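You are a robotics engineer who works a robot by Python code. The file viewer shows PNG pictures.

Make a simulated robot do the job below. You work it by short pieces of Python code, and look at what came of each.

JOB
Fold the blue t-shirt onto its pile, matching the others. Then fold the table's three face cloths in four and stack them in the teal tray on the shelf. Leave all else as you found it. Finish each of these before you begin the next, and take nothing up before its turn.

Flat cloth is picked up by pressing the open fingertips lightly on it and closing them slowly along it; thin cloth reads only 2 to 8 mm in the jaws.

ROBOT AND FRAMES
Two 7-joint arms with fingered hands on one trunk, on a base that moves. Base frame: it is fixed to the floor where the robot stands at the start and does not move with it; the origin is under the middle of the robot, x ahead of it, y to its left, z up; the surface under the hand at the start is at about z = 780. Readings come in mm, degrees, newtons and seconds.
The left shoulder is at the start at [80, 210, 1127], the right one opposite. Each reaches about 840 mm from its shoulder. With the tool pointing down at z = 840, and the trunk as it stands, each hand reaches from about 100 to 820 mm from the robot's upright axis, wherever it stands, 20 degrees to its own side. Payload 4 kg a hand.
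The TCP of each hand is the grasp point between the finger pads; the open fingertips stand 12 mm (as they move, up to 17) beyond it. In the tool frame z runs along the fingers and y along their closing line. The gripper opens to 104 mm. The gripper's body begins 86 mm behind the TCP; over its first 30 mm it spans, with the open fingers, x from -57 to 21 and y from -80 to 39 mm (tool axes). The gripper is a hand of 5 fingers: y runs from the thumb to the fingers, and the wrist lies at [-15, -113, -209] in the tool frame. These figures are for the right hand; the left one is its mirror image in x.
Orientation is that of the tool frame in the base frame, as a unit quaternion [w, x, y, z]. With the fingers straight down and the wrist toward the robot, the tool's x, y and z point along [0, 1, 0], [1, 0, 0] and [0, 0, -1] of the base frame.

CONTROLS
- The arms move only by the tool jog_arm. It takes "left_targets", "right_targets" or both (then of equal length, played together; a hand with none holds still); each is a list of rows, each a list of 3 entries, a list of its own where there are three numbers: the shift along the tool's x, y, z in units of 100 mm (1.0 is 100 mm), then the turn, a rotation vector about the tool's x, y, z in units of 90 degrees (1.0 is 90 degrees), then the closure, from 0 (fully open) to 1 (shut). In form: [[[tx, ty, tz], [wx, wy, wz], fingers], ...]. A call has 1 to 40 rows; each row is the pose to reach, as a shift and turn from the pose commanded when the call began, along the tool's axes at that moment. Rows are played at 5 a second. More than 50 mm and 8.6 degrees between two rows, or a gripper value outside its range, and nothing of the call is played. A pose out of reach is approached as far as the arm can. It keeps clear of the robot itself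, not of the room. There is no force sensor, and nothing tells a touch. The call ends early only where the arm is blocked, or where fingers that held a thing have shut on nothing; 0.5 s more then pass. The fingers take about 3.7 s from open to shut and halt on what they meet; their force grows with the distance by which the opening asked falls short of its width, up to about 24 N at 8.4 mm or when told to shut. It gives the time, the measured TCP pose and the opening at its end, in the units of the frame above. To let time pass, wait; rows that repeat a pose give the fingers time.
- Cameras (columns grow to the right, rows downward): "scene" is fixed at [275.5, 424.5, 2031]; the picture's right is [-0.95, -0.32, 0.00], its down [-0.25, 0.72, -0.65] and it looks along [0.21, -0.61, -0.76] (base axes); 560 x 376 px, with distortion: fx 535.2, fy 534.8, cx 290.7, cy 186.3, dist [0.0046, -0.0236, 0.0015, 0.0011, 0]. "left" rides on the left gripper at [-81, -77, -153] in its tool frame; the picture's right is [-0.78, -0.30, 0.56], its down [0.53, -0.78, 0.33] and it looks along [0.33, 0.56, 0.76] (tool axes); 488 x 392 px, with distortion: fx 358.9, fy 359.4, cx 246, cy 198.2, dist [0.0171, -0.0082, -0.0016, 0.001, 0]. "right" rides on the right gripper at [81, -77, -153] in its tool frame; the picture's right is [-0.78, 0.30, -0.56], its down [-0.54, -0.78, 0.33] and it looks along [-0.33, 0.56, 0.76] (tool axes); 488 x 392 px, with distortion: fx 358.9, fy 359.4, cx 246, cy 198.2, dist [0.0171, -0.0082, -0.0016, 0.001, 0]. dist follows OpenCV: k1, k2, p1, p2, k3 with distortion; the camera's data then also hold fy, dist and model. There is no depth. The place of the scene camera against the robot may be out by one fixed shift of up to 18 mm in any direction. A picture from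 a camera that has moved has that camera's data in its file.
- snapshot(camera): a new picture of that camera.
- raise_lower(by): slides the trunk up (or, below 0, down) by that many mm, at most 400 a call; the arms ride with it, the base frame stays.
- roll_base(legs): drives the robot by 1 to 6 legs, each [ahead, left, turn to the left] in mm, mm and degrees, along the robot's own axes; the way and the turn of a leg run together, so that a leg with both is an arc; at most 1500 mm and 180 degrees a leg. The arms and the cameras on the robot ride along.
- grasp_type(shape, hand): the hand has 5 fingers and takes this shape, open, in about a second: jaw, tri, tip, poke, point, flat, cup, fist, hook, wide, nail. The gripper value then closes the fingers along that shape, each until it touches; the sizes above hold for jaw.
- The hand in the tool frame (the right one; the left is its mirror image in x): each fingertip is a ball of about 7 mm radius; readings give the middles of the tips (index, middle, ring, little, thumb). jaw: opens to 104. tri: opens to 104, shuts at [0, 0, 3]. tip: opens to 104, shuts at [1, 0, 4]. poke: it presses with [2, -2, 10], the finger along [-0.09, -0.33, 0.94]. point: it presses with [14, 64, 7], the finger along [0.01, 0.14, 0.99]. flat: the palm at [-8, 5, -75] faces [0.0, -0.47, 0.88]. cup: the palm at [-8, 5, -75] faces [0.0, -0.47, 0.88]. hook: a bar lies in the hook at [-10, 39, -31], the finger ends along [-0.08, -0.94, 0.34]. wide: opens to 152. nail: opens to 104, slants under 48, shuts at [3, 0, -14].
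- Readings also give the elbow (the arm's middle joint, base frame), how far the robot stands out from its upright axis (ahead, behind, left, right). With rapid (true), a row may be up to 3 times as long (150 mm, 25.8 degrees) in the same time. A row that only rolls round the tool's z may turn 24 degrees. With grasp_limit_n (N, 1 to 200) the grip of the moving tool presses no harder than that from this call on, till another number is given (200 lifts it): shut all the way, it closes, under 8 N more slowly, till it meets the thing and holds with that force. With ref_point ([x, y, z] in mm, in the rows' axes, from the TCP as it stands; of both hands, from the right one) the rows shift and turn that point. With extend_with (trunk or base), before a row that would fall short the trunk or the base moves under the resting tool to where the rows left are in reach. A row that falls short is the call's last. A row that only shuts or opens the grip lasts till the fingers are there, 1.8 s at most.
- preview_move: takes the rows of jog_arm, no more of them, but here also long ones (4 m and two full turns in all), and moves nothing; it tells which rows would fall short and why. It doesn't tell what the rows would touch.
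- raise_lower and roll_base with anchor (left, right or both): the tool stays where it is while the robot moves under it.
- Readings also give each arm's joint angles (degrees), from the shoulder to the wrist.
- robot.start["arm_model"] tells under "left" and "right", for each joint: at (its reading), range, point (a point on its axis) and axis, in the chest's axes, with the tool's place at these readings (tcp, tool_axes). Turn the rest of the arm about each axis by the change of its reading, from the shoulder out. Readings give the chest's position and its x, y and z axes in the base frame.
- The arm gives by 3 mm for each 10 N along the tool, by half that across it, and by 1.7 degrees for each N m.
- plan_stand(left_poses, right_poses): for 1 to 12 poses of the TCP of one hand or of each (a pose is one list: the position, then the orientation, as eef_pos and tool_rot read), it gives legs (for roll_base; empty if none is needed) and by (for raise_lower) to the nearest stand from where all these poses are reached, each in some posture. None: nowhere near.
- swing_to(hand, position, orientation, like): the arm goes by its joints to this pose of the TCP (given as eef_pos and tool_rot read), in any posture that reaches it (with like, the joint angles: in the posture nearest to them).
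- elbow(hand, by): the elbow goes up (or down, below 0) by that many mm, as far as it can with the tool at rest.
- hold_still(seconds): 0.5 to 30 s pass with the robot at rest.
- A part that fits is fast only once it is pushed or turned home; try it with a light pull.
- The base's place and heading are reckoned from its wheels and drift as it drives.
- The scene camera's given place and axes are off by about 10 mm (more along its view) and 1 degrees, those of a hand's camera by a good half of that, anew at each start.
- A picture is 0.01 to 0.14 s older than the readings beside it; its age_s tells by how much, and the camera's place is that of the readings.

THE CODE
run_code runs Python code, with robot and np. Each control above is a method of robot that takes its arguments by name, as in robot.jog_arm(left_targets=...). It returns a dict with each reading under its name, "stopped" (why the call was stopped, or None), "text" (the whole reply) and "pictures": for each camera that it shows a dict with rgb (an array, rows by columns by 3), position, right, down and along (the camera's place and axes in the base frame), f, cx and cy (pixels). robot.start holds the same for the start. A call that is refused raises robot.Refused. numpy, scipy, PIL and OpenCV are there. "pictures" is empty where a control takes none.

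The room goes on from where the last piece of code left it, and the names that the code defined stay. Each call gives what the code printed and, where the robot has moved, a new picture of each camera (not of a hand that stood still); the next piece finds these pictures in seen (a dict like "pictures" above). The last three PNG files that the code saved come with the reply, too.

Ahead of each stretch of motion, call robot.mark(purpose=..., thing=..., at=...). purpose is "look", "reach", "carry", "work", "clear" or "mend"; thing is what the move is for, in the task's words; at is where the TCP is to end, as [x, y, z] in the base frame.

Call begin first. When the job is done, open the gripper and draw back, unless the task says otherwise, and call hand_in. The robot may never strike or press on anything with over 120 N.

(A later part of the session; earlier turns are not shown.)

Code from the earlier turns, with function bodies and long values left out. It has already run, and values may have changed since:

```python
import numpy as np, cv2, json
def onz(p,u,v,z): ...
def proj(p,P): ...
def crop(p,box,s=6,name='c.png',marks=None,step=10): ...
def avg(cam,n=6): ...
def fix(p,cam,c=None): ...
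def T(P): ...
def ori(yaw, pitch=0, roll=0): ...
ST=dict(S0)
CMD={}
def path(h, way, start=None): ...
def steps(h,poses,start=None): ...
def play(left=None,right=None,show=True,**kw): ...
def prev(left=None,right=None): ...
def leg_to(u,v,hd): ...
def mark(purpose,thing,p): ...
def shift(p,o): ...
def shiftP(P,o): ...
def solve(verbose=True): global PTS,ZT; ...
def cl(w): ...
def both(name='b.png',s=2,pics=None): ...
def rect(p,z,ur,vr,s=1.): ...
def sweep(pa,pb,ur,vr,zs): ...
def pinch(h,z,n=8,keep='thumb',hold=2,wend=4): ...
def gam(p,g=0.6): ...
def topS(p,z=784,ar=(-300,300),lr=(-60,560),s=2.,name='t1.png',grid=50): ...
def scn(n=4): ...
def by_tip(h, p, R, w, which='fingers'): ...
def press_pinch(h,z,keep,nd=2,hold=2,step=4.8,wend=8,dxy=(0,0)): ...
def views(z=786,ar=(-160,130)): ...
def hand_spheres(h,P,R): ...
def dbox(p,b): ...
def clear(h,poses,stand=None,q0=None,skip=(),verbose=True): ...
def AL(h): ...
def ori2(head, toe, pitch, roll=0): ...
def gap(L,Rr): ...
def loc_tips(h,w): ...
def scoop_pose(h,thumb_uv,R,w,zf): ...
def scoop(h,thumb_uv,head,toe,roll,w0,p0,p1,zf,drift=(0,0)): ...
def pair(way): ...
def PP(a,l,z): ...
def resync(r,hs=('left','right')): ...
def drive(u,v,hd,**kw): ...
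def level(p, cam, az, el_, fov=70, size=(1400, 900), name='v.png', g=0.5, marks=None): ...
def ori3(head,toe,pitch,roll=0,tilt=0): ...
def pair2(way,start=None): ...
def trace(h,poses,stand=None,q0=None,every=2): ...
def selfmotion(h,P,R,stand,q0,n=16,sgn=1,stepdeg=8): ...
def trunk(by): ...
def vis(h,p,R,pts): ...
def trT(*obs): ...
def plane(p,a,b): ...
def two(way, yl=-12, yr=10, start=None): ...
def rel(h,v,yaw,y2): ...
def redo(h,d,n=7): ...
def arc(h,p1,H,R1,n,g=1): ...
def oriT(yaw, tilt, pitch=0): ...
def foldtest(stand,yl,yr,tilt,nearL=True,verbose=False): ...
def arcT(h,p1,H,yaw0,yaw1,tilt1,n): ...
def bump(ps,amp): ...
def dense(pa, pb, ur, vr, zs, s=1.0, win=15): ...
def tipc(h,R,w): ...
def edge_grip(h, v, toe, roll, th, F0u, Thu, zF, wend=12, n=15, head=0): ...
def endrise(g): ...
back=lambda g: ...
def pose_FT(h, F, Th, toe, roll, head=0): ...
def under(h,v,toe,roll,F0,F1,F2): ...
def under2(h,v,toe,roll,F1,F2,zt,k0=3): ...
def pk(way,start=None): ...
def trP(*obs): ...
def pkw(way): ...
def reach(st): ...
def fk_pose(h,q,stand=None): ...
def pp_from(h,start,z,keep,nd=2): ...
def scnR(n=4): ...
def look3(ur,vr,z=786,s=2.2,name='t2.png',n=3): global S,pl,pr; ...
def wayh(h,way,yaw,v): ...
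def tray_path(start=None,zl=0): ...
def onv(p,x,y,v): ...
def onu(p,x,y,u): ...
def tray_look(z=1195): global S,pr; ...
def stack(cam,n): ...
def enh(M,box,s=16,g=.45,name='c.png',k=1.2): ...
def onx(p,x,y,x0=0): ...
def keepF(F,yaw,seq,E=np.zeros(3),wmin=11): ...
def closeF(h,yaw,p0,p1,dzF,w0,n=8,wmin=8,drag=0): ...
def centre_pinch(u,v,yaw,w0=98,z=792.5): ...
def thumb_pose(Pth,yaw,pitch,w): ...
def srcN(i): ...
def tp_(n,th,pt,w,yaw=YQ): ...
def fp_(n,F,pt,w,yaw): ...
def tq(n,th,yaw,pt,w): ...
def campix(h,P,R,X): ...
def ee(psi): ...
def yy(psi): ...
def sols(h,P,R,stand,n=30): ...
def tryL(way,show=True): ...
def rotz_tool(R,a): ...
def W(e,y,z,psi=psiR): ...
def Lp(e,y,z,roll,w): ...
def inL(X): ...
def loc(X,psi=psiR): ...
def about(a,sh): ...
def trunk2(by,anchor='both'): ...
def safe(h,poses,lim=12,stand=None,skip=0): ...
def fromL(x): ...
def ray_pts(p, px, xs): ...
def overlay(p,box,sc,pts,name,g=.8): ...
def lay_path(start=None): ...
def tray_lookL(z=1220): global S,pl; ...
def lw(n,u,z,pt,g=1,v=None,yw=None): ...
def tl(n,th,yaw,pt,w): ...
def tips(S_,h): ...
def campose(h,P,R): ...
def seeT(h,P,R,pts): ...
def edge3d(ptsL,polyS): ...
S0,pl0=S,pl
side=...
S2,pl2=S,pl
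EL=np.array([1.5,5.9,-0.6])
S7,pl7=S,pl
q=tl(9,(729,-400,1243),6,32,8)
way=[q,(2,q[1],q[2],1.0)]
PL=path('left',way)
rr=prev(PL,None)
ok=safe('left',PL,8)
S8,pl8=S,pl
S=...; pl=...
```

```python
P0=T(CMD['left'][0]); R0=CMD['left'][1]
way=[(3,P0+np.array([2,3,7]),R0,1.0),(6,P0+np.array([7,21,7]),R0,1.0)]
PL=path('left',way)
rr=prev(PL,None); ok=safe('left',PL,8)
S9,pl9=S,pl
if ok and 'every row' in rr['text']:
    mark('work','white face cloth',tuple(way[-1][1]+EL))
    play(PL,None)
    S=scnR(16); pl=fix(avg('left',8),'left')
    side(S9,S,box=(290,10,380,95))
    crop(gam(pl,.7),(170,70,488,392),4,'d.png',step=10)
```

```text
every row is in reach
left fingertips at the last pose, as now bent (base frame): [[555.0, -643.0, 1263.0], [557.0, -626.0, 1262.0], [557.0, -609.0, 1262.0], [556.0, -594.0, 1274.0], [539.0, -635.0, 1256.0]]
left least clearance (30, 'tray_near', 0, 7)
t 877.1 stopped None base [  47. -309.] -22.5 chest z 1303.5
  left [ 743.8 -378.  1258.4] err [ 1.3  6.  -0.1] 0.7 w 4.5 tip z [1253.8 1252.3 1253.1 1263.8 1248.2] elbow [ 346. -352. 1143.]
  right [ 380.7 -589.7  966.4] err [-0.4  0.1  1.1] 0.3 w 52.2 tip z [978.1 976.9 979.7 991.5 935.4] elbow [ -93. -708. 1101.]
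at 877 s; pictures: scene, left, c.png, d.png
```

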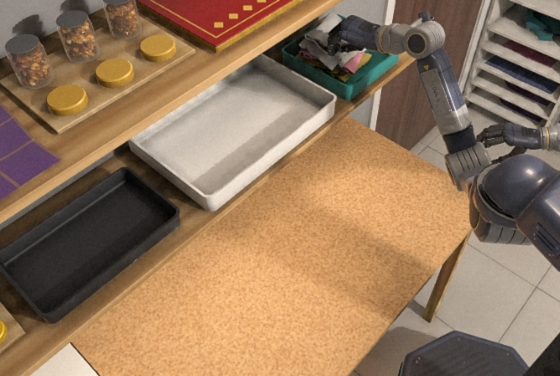

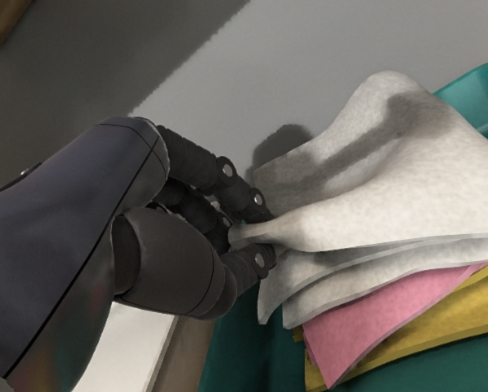

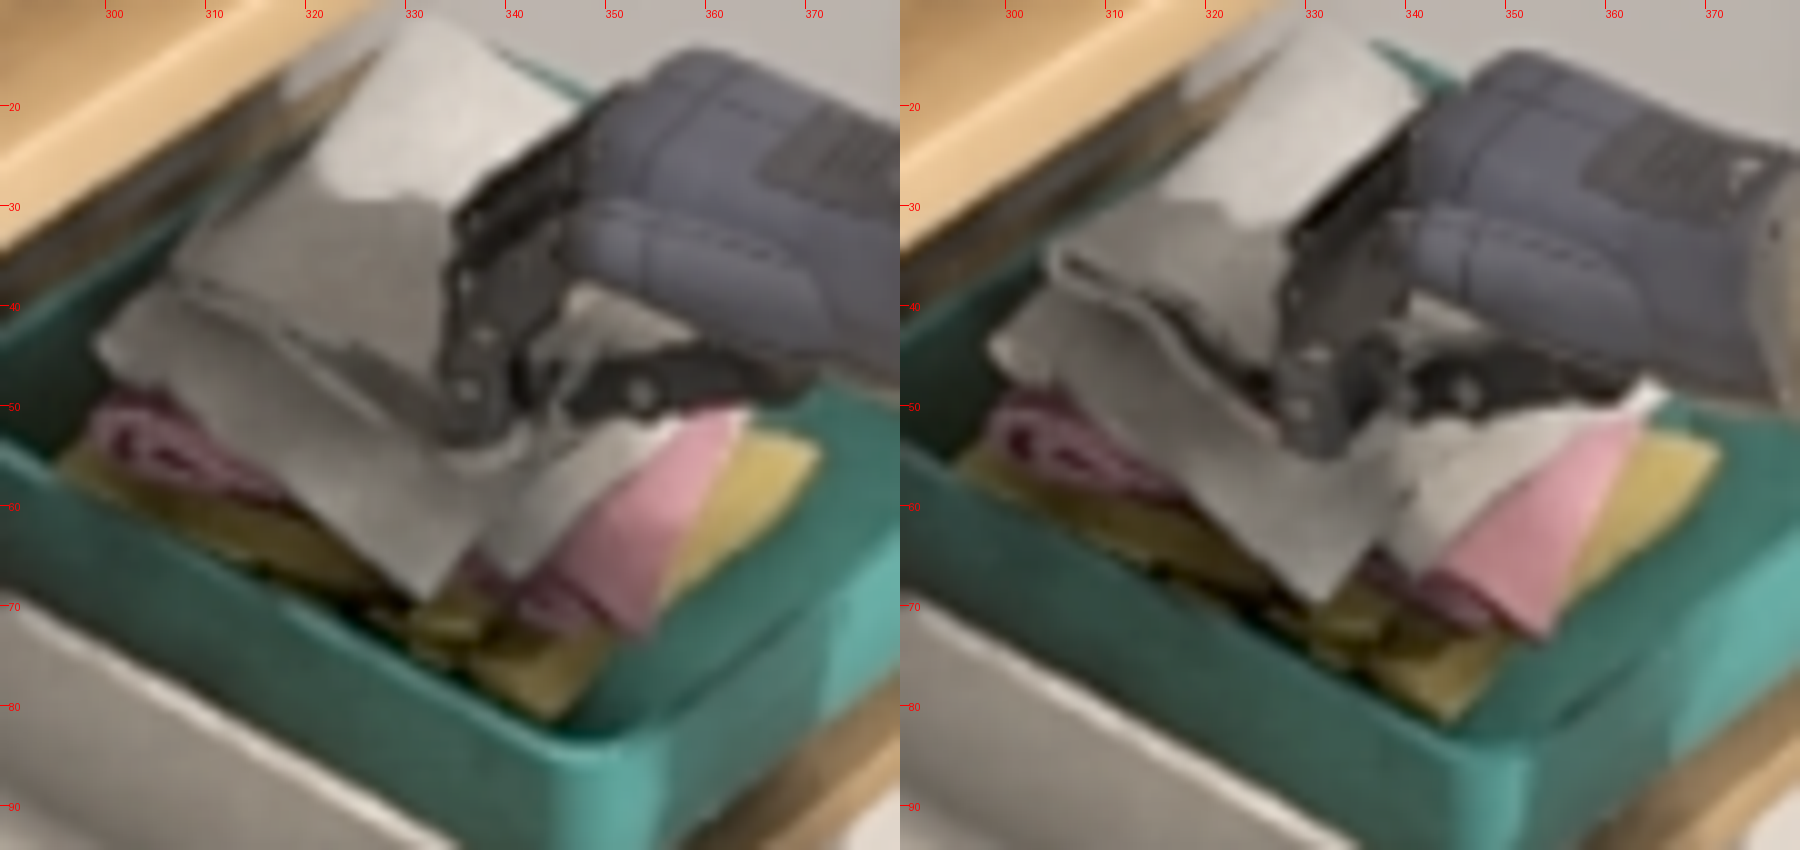

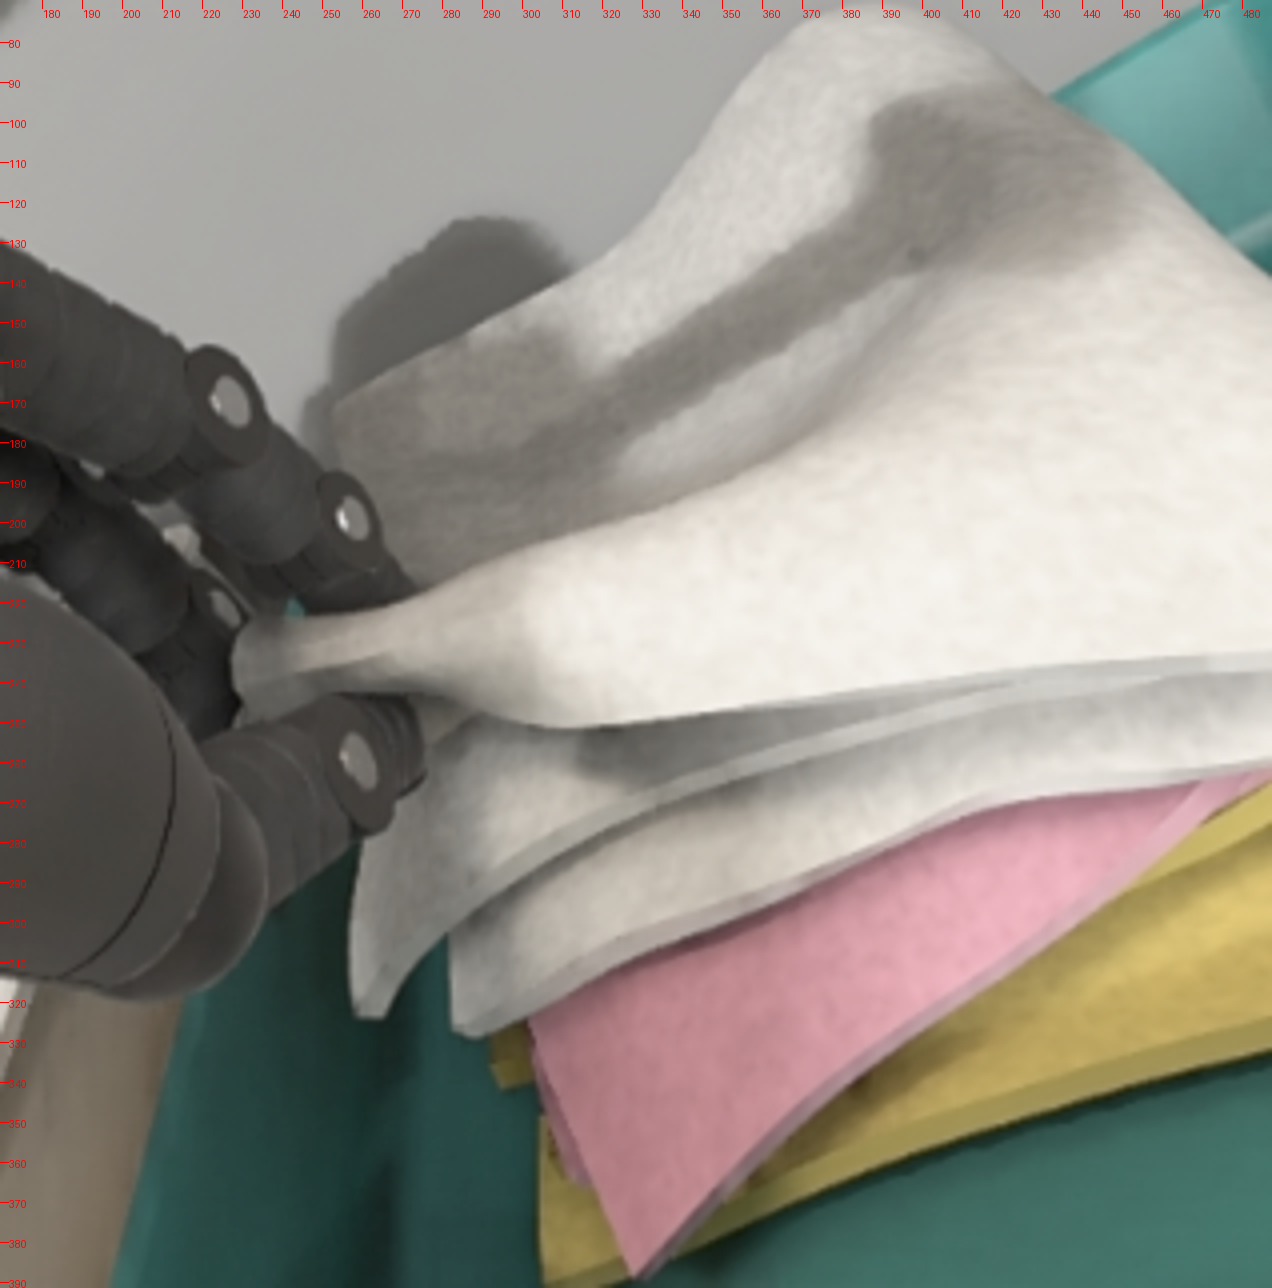

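```python
print([T(t).round(1) for t in tips(ST,'left')])
way=[tl(4,(733,-380,1248),6,34,20),tl(5,(724,-380,1248),6,36,50),tl(4,(698,-380,1250),6,36,66),(4,np.array([655,-398,1312]),ori(6,33),cl(80))]
PL=path('left',way)
rr=prev(PL,None); ok=safe('left',PL,12); print(steps('left',PL))
if ok and 'every row' in rr['text']:
    mark('clear','white face cloth',(657,-392,1312))
    play(PL,None)
    tray_lookL(1228)
    crop(gam(pl,.6),(240,70,488,350),5,'d.png',step=10)
    side(S0,S,box=(290,0,390,90),sc=9)
```

```text
[array([ 758.6, -387.3, 1260.8]), array([ 748.4, -366.9, 1259.3]), array([ 744.4, -349.5, 1260.1]), array([ 737.3, -334.9, 1270.8]), array([ 741.9, -384.9, 1255.2])]
every row is in reach
left fingertips at the last pose, as now bent (base frame): [[466.0, -629.0, 1315.0], [465.0, -605.0, 1313.0], [468.0, -588.0, 1313.0], [467.0, -572.0, 1325.0], [452.0, -618.0, 1309.0]]
left least clearance (34, 'tray_near', 0, 7)
(np.float64(27.7), np.float64(0.8))
t 880.9 stopped None base [  47. -309.] -22.5 chest z 1302.8
  left [ 655.6 -392.6 1311.7] err [ 0.6  5.4 -0.3] 0.5 w 80.2 tip z [1328.3 1329.8 1329.7 1344.1 1275.5] elbow [ 316. -379. 1154.]
  right [ 380.8 -589.6  966.4] err [-0.2  0.3  1.1] 0.3 w 52.2 tip z [978.1 976.9 979.7 991.5 935.4] elbow [ -93. -709. 1101.]
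at 881 s; pictures: scene, left, t2.png, d.png, c.png
```

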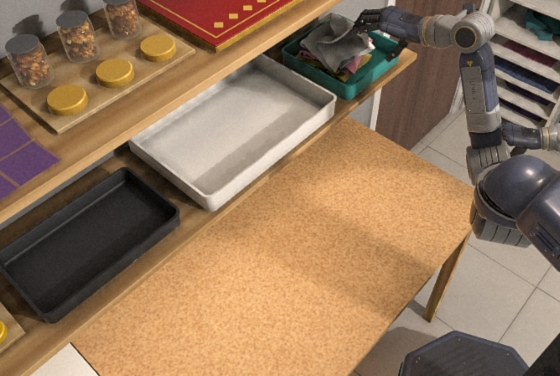

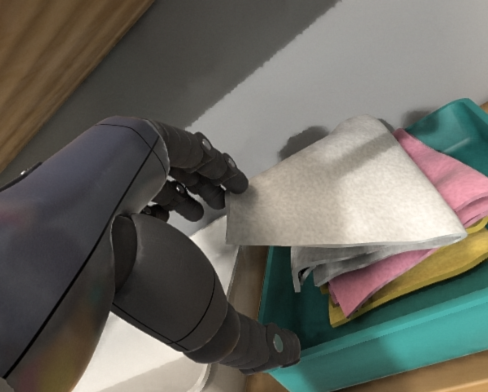

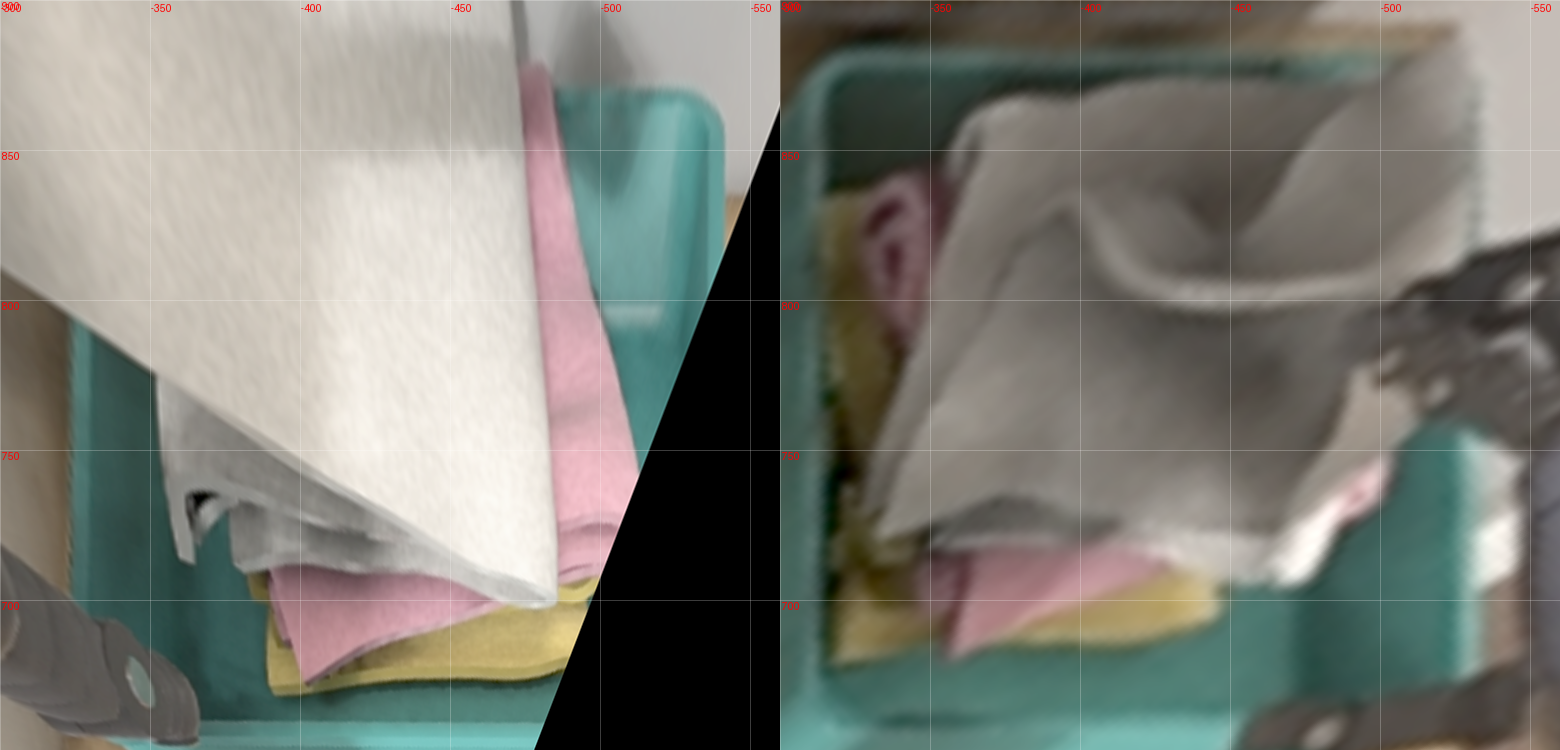

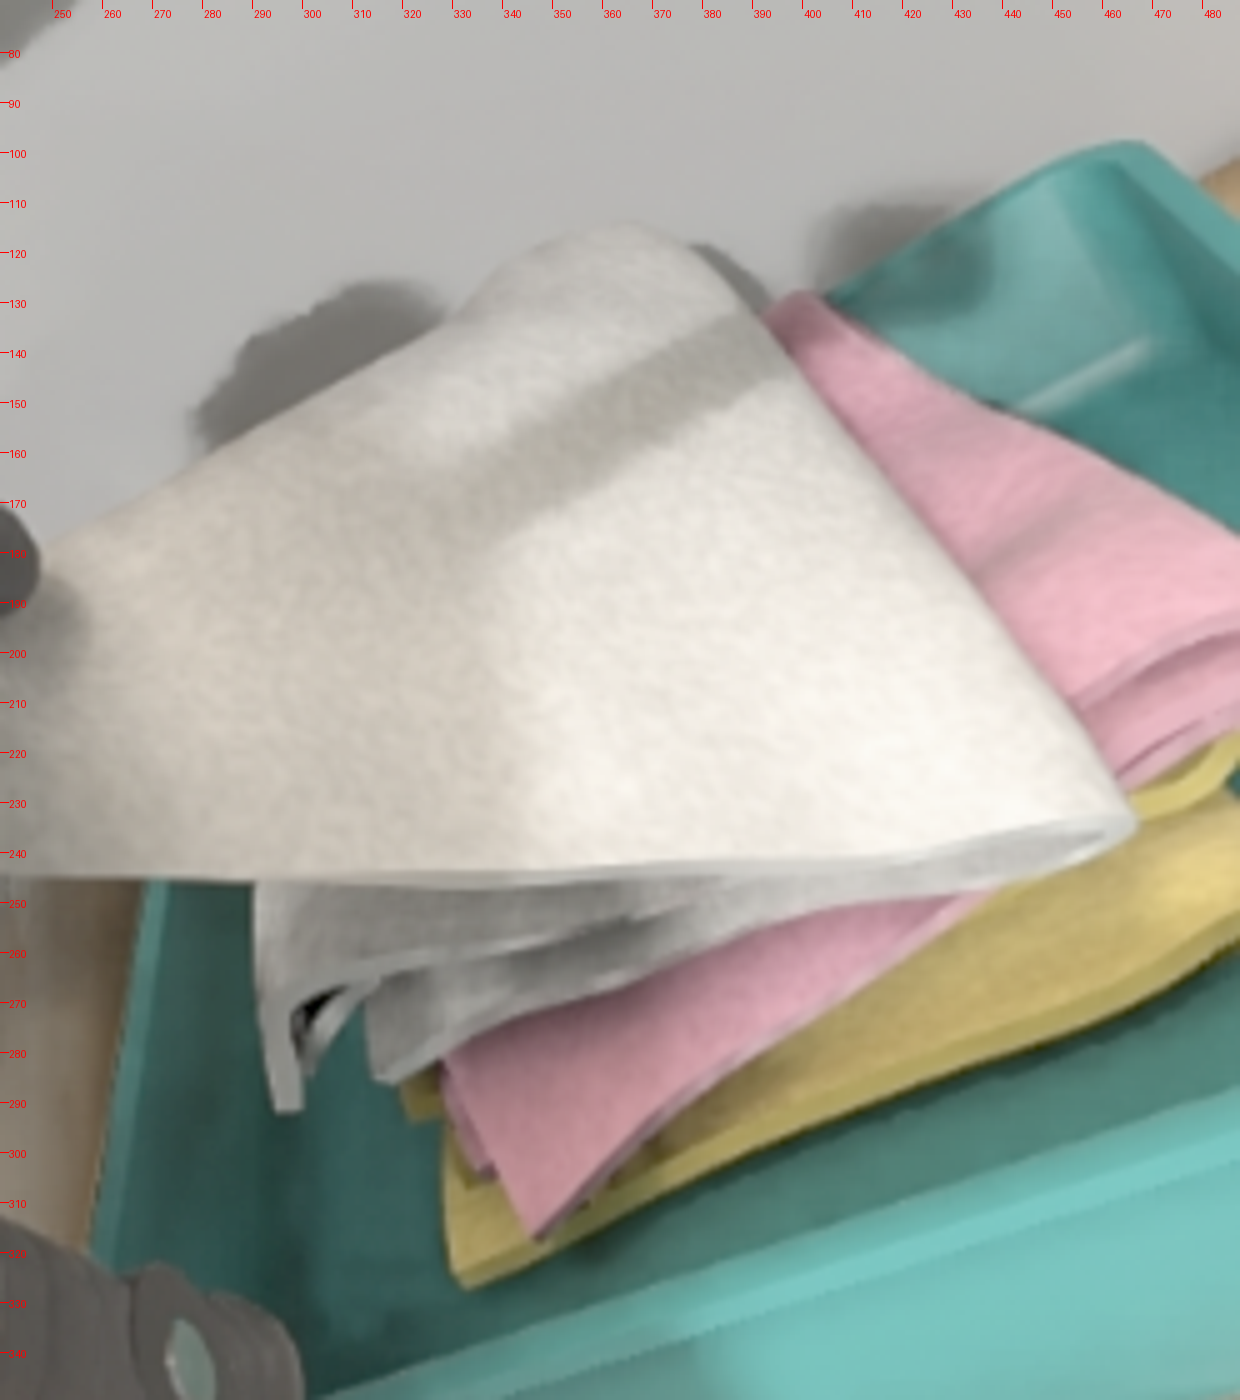

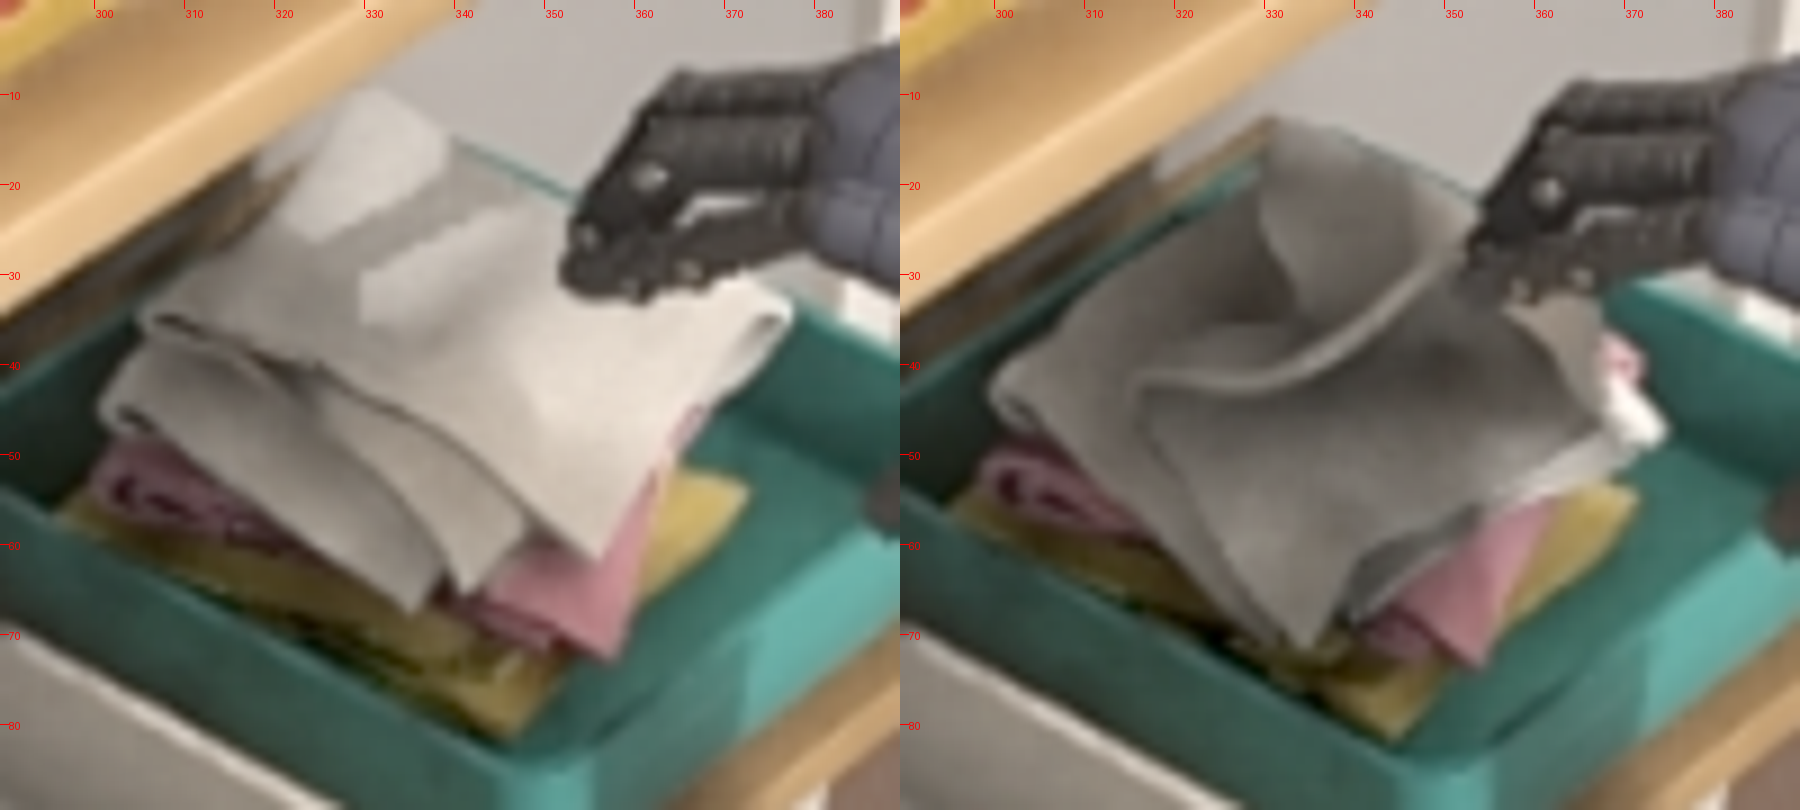

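```python
print(np.array(ST['left_fingertips']).round(1)); print([T(t).round(1) for t in tips(ST,'left')]); print(proj(pl,tips(ST,'left')).round(0), proj(S,tips(ST,'left')).round(1))
print('S0 tips (same opening)')
pl=fix(avg('left',16),'left'); S=scnR(24)
crop(gam(pl,.45),(130,110,310,290),8,'d.png',step=10)
crop(gam(S,.5),(295,0,395,85),14,'c.png',step=5)
```

```text
[[ -6.   48.3   3.3]
 [ 10.8  50.    2.6]
 [ 28.2  48.    1.3]
 [ 43.2  48.5 -15.6]
 [  1.  -47.8   3.7]]
[array([ 698.3, -393.7, 1335.3]), array([ 697.5, -376.9, 1336.8]), array([ 693.1, -359.9, 1336.7]), array([ 682.7, -345.9, 1351.1]), array([ 617.7, -396. , 1282.5])]
[[237. 183.]
 [215. 196.]
 [194. 212.]
 [158. 216.]
 [283. 347.]] [[361.5  25.4]
 [357.4  28.2]
 [354.3  32.2]
 [354.7  31.2]
 [388.1  58.1]]
S0 tips (same opening)
at 881 s; pictures: d.png, c.png
```

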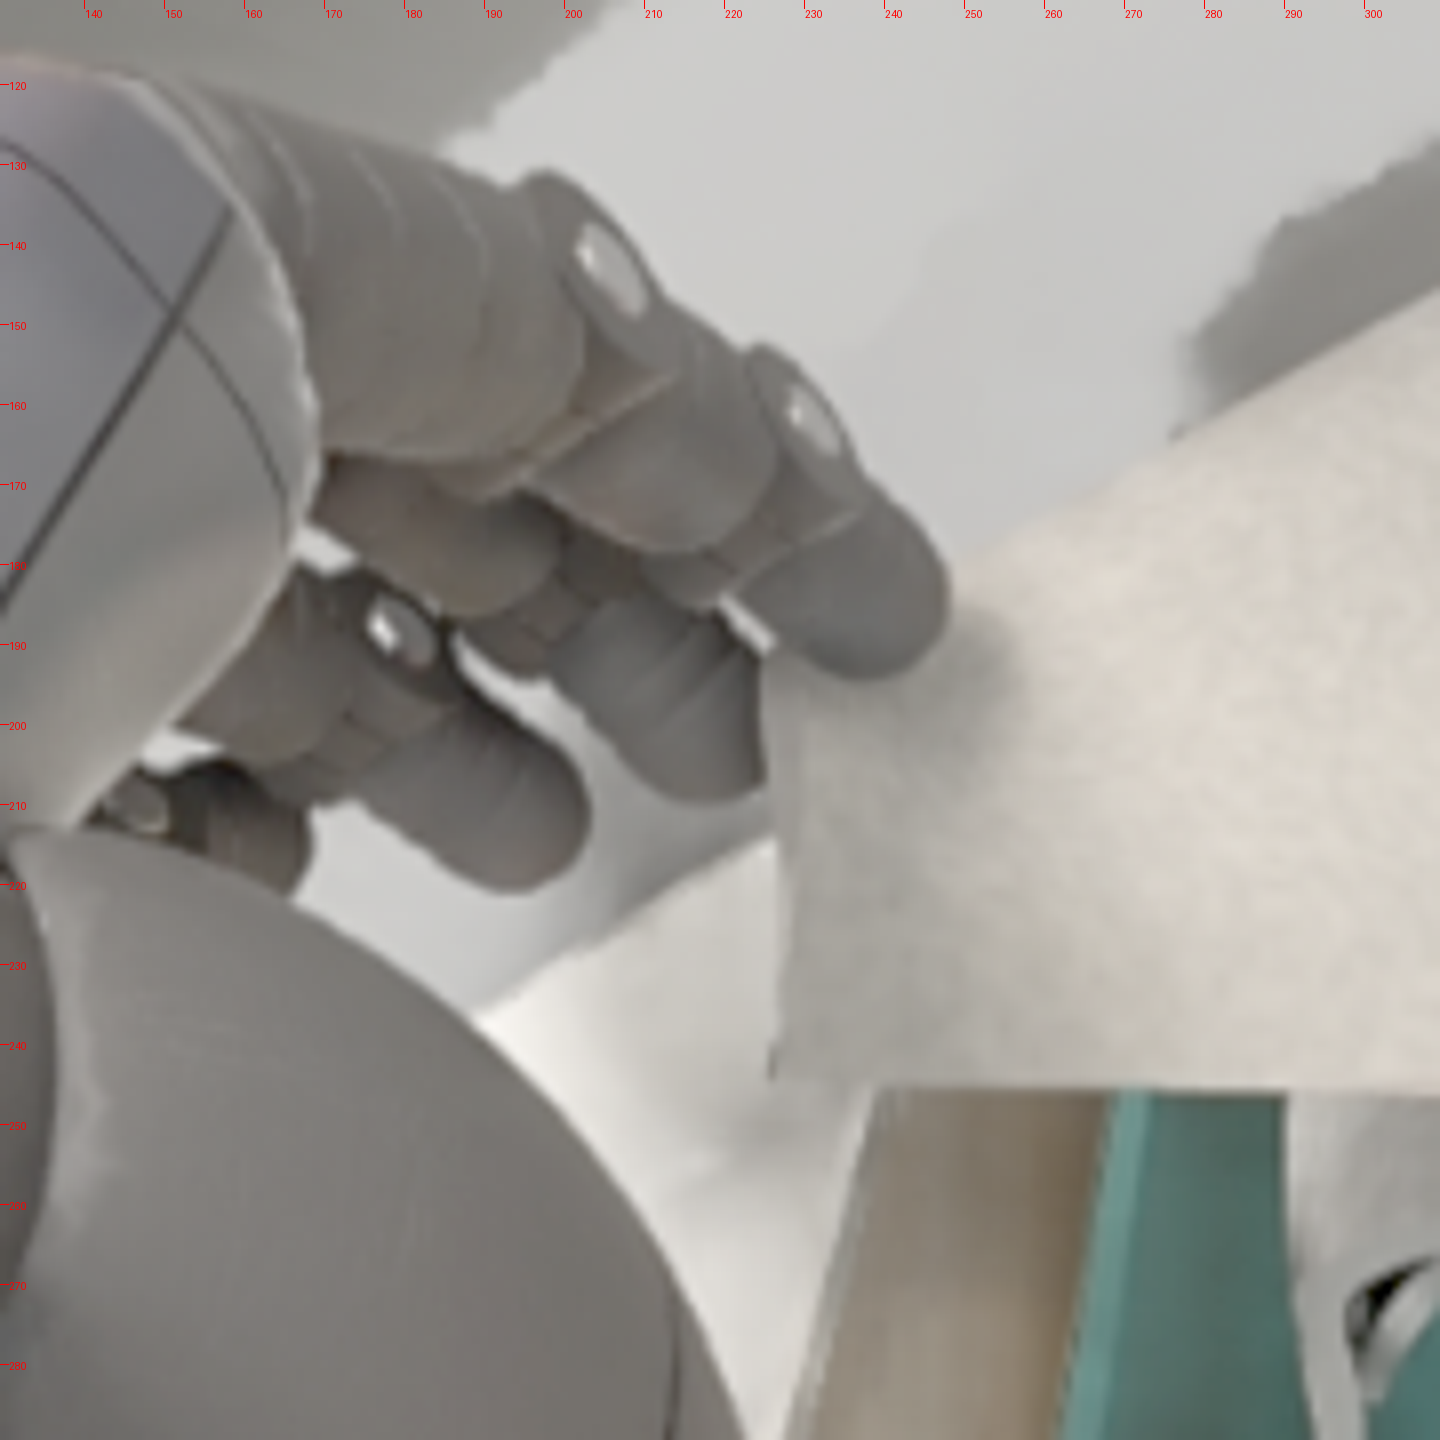

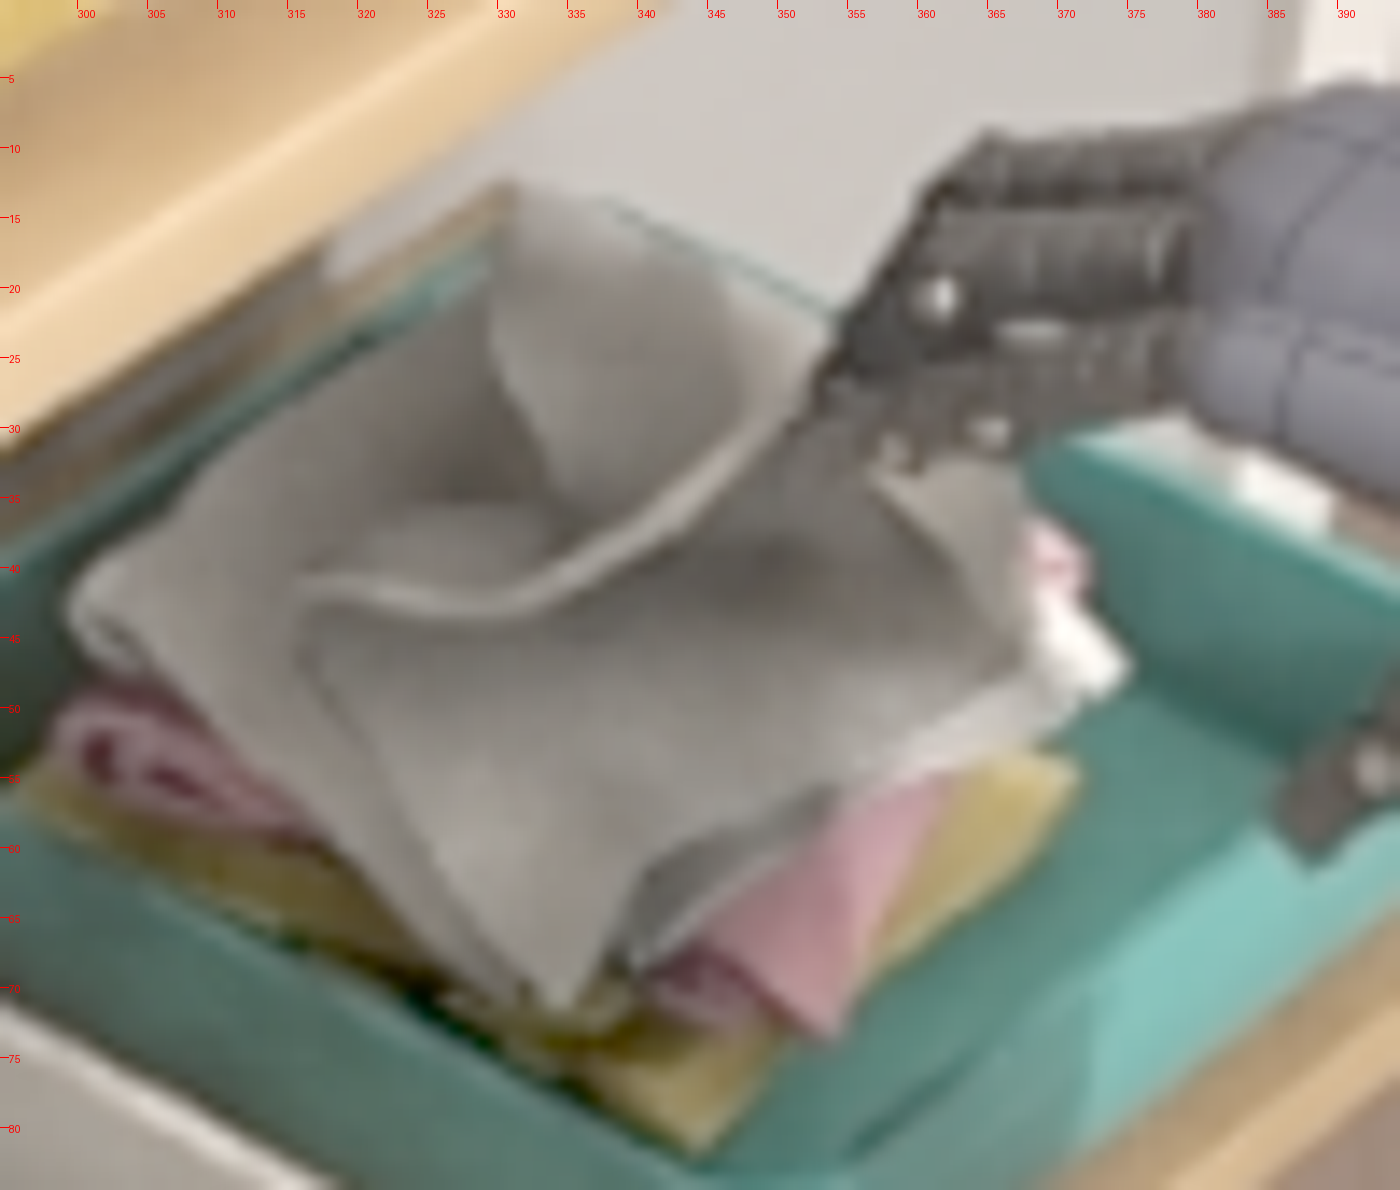

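```python
for n,a,b in (('P1',(367.5,46),(226,245)),('P2',(334.5,71.5),(297,292)),('P3',(330,70),(302,284)),('P4',(340,68),(316,286)),('NR',(375,47),(466,234)),('FR',(331,12),(362,115)),('pinkNL',(353.5,73),(347,317)),('yelNL',(344.5,81.5),(333,327))):
    print(n,trT((S,*a),(pl,*b)))
for z in (1245,1255,1265): print('topFL',z,T(onz(S,316,43,z)).round(0),'botFL',T(onz(S,299.5,43,z-12)).round(0))
WD=np.array([2.4,49,3])
def fq(n,W,yaw,pt,w=80,wd=None):
    R_=ori(yaw,pt); wd=np.array([2.4,w/2+9,3]) if wd is None else wd
    return (n,np.array(W,float)-T(R_@wd)-EL,R_,cl(w))
EL=np.array([1.5,5.8,0])
for way in ([fq(5,(755,-386,1315),6,27),fq(4,(785,-386,1290),6,22),fq(5,(742,-368,1262),6,15)],):
    PL=path('left',way); clear('left',PL); safe('left',PL,12); rr=prev(PL,None); print(rr['text'][:200]); print(steps('left',PL))
    print([T(p[0]+p[1]@np.array([0,-47,3])).round(0) for p in PL[4::3]])
```

```text
P1 (array([ 666.1, -374.6, 1312.1]), array([6.4, 6.4]))
P2 (array([ 733.2, -349.2, 1211.7]), array([0.7, 0.7]))
P3 (array([ 747.7, -350.3, 1206.9]), array([1.8, 1.8]))
P4 (array([ 731.2, -368.4, 1211.8]), array([1.1, 1.1]))
NR (array([ 711.4, -485.1, 1220. ]), array([1.5, 1.5]))
FR (array([ 841.9, -462.8, 1276.8]), array([1.7, 1.7]))
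pinkNL (array([ 701.7, -386.9, 1199.8]), array([2., 2.]))
yelNL (array([ 711.8, -364.9, 1182.4]), array([0.8, 0.8]))
topFL 1245 [ 815. -373. 1245.] botFL [ 857. -359. 1233.]
topFL 1255 [ 806. -362. 1255.] botFL [ 848. -348. 1243.]
topFL 1265 [ 797. -351. 1265.] botFL [ 838. -338. 1253.]
left ik err 0.0 {'upper': (39, 8, 9), 'tray_near': (52, 11, 7)} q [-46.  80.  51.  83. -73. -75.   1.]
left least clearance (39, 'upper', 8, 9)
every row is in reach
left fingertips at the last pose, as now bent (base frame): [[541.0, -631.0, 1260.0], [545.0, -615.0, 1260.0], [550.0, -598.0, 1263.0], [550.0, -583.0, 1279.0], [454.0, -599.0, 1237.0]]
every row is in reach
left fingertips at the last pose, as now bent (base frame): [[541.0, -631.0, 1260.0], [545.0, -615.0, 1260.0], [550.0, -598.0, 1263.0], [550.0, -583.0, 1279.0], [454.0, -599.0, 1
(np.float64(15.2), np.float64(1.4))
[array([ 669., -403., 1271.]), array([ 693., -403., 1258.]), array([ 679., -397., 1245.]), array([ 649., -386., 1237.])]
at 881 s; pictures: scene
```

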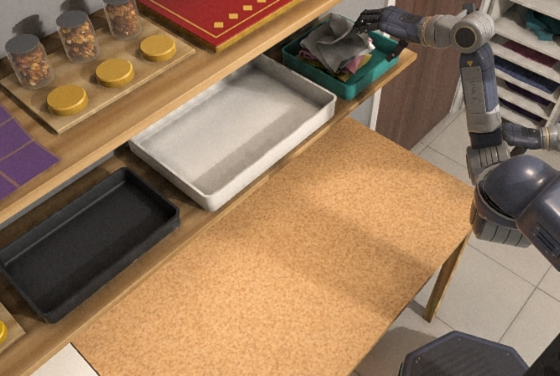

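```python
way=[fq(5,(755,-384,1325),6,29),fq(4,(788,-386,1308),6,26)]
PL=path('left',way); ok=safe('left',PL,15); rr=prev(PL,None)
S10,pl10=S,pl
if ok and 'every row' in rr['text']:
    mark('mend','white face cloth',tuple(way[-1][1]+EL))
    play(PL,None)
    S=scnR(16); pl=fix(avg('left',8),'left')
    side(S10,S,box=(290,0,380,90),sc=10)
    crop(gam(pl,.6),(150,90,488,392),4,'d.png',step=10)
```

```text
left least clearance (40, 'upper', 3, 6)
every row is in reach
left fingertips at the last pose, as now bent (base frame): [[577.0, -665.0, 1306.0], [582.0, -648.0, 1306.0], [586.0, -632.0, 1309.0], [583.0, -616.0, 1324.0], [496.0, -635.0, 1265.0]]
t 883.5 stopped None base [  47. -309.] -22.5 chest z 1303.4
  left [ 743.2 -393.2 1289.3] err [1.5 5.7 0.1] 0.7 w 80.4 tip z [1298.8 1299.4 1302.  1317.4 1258.1] elbow [ 362. -373. 1193.]
  right [ 380.6 -589.6  966.4] err [-0.4  0.2  1.1] 0.3 w 52.2 tip z [978.1 976.9 979.7 991.5 935.4] elbow [ -94. -709. 1101.]
at 884 s; pictures: scene, left, c.png, d.png
```

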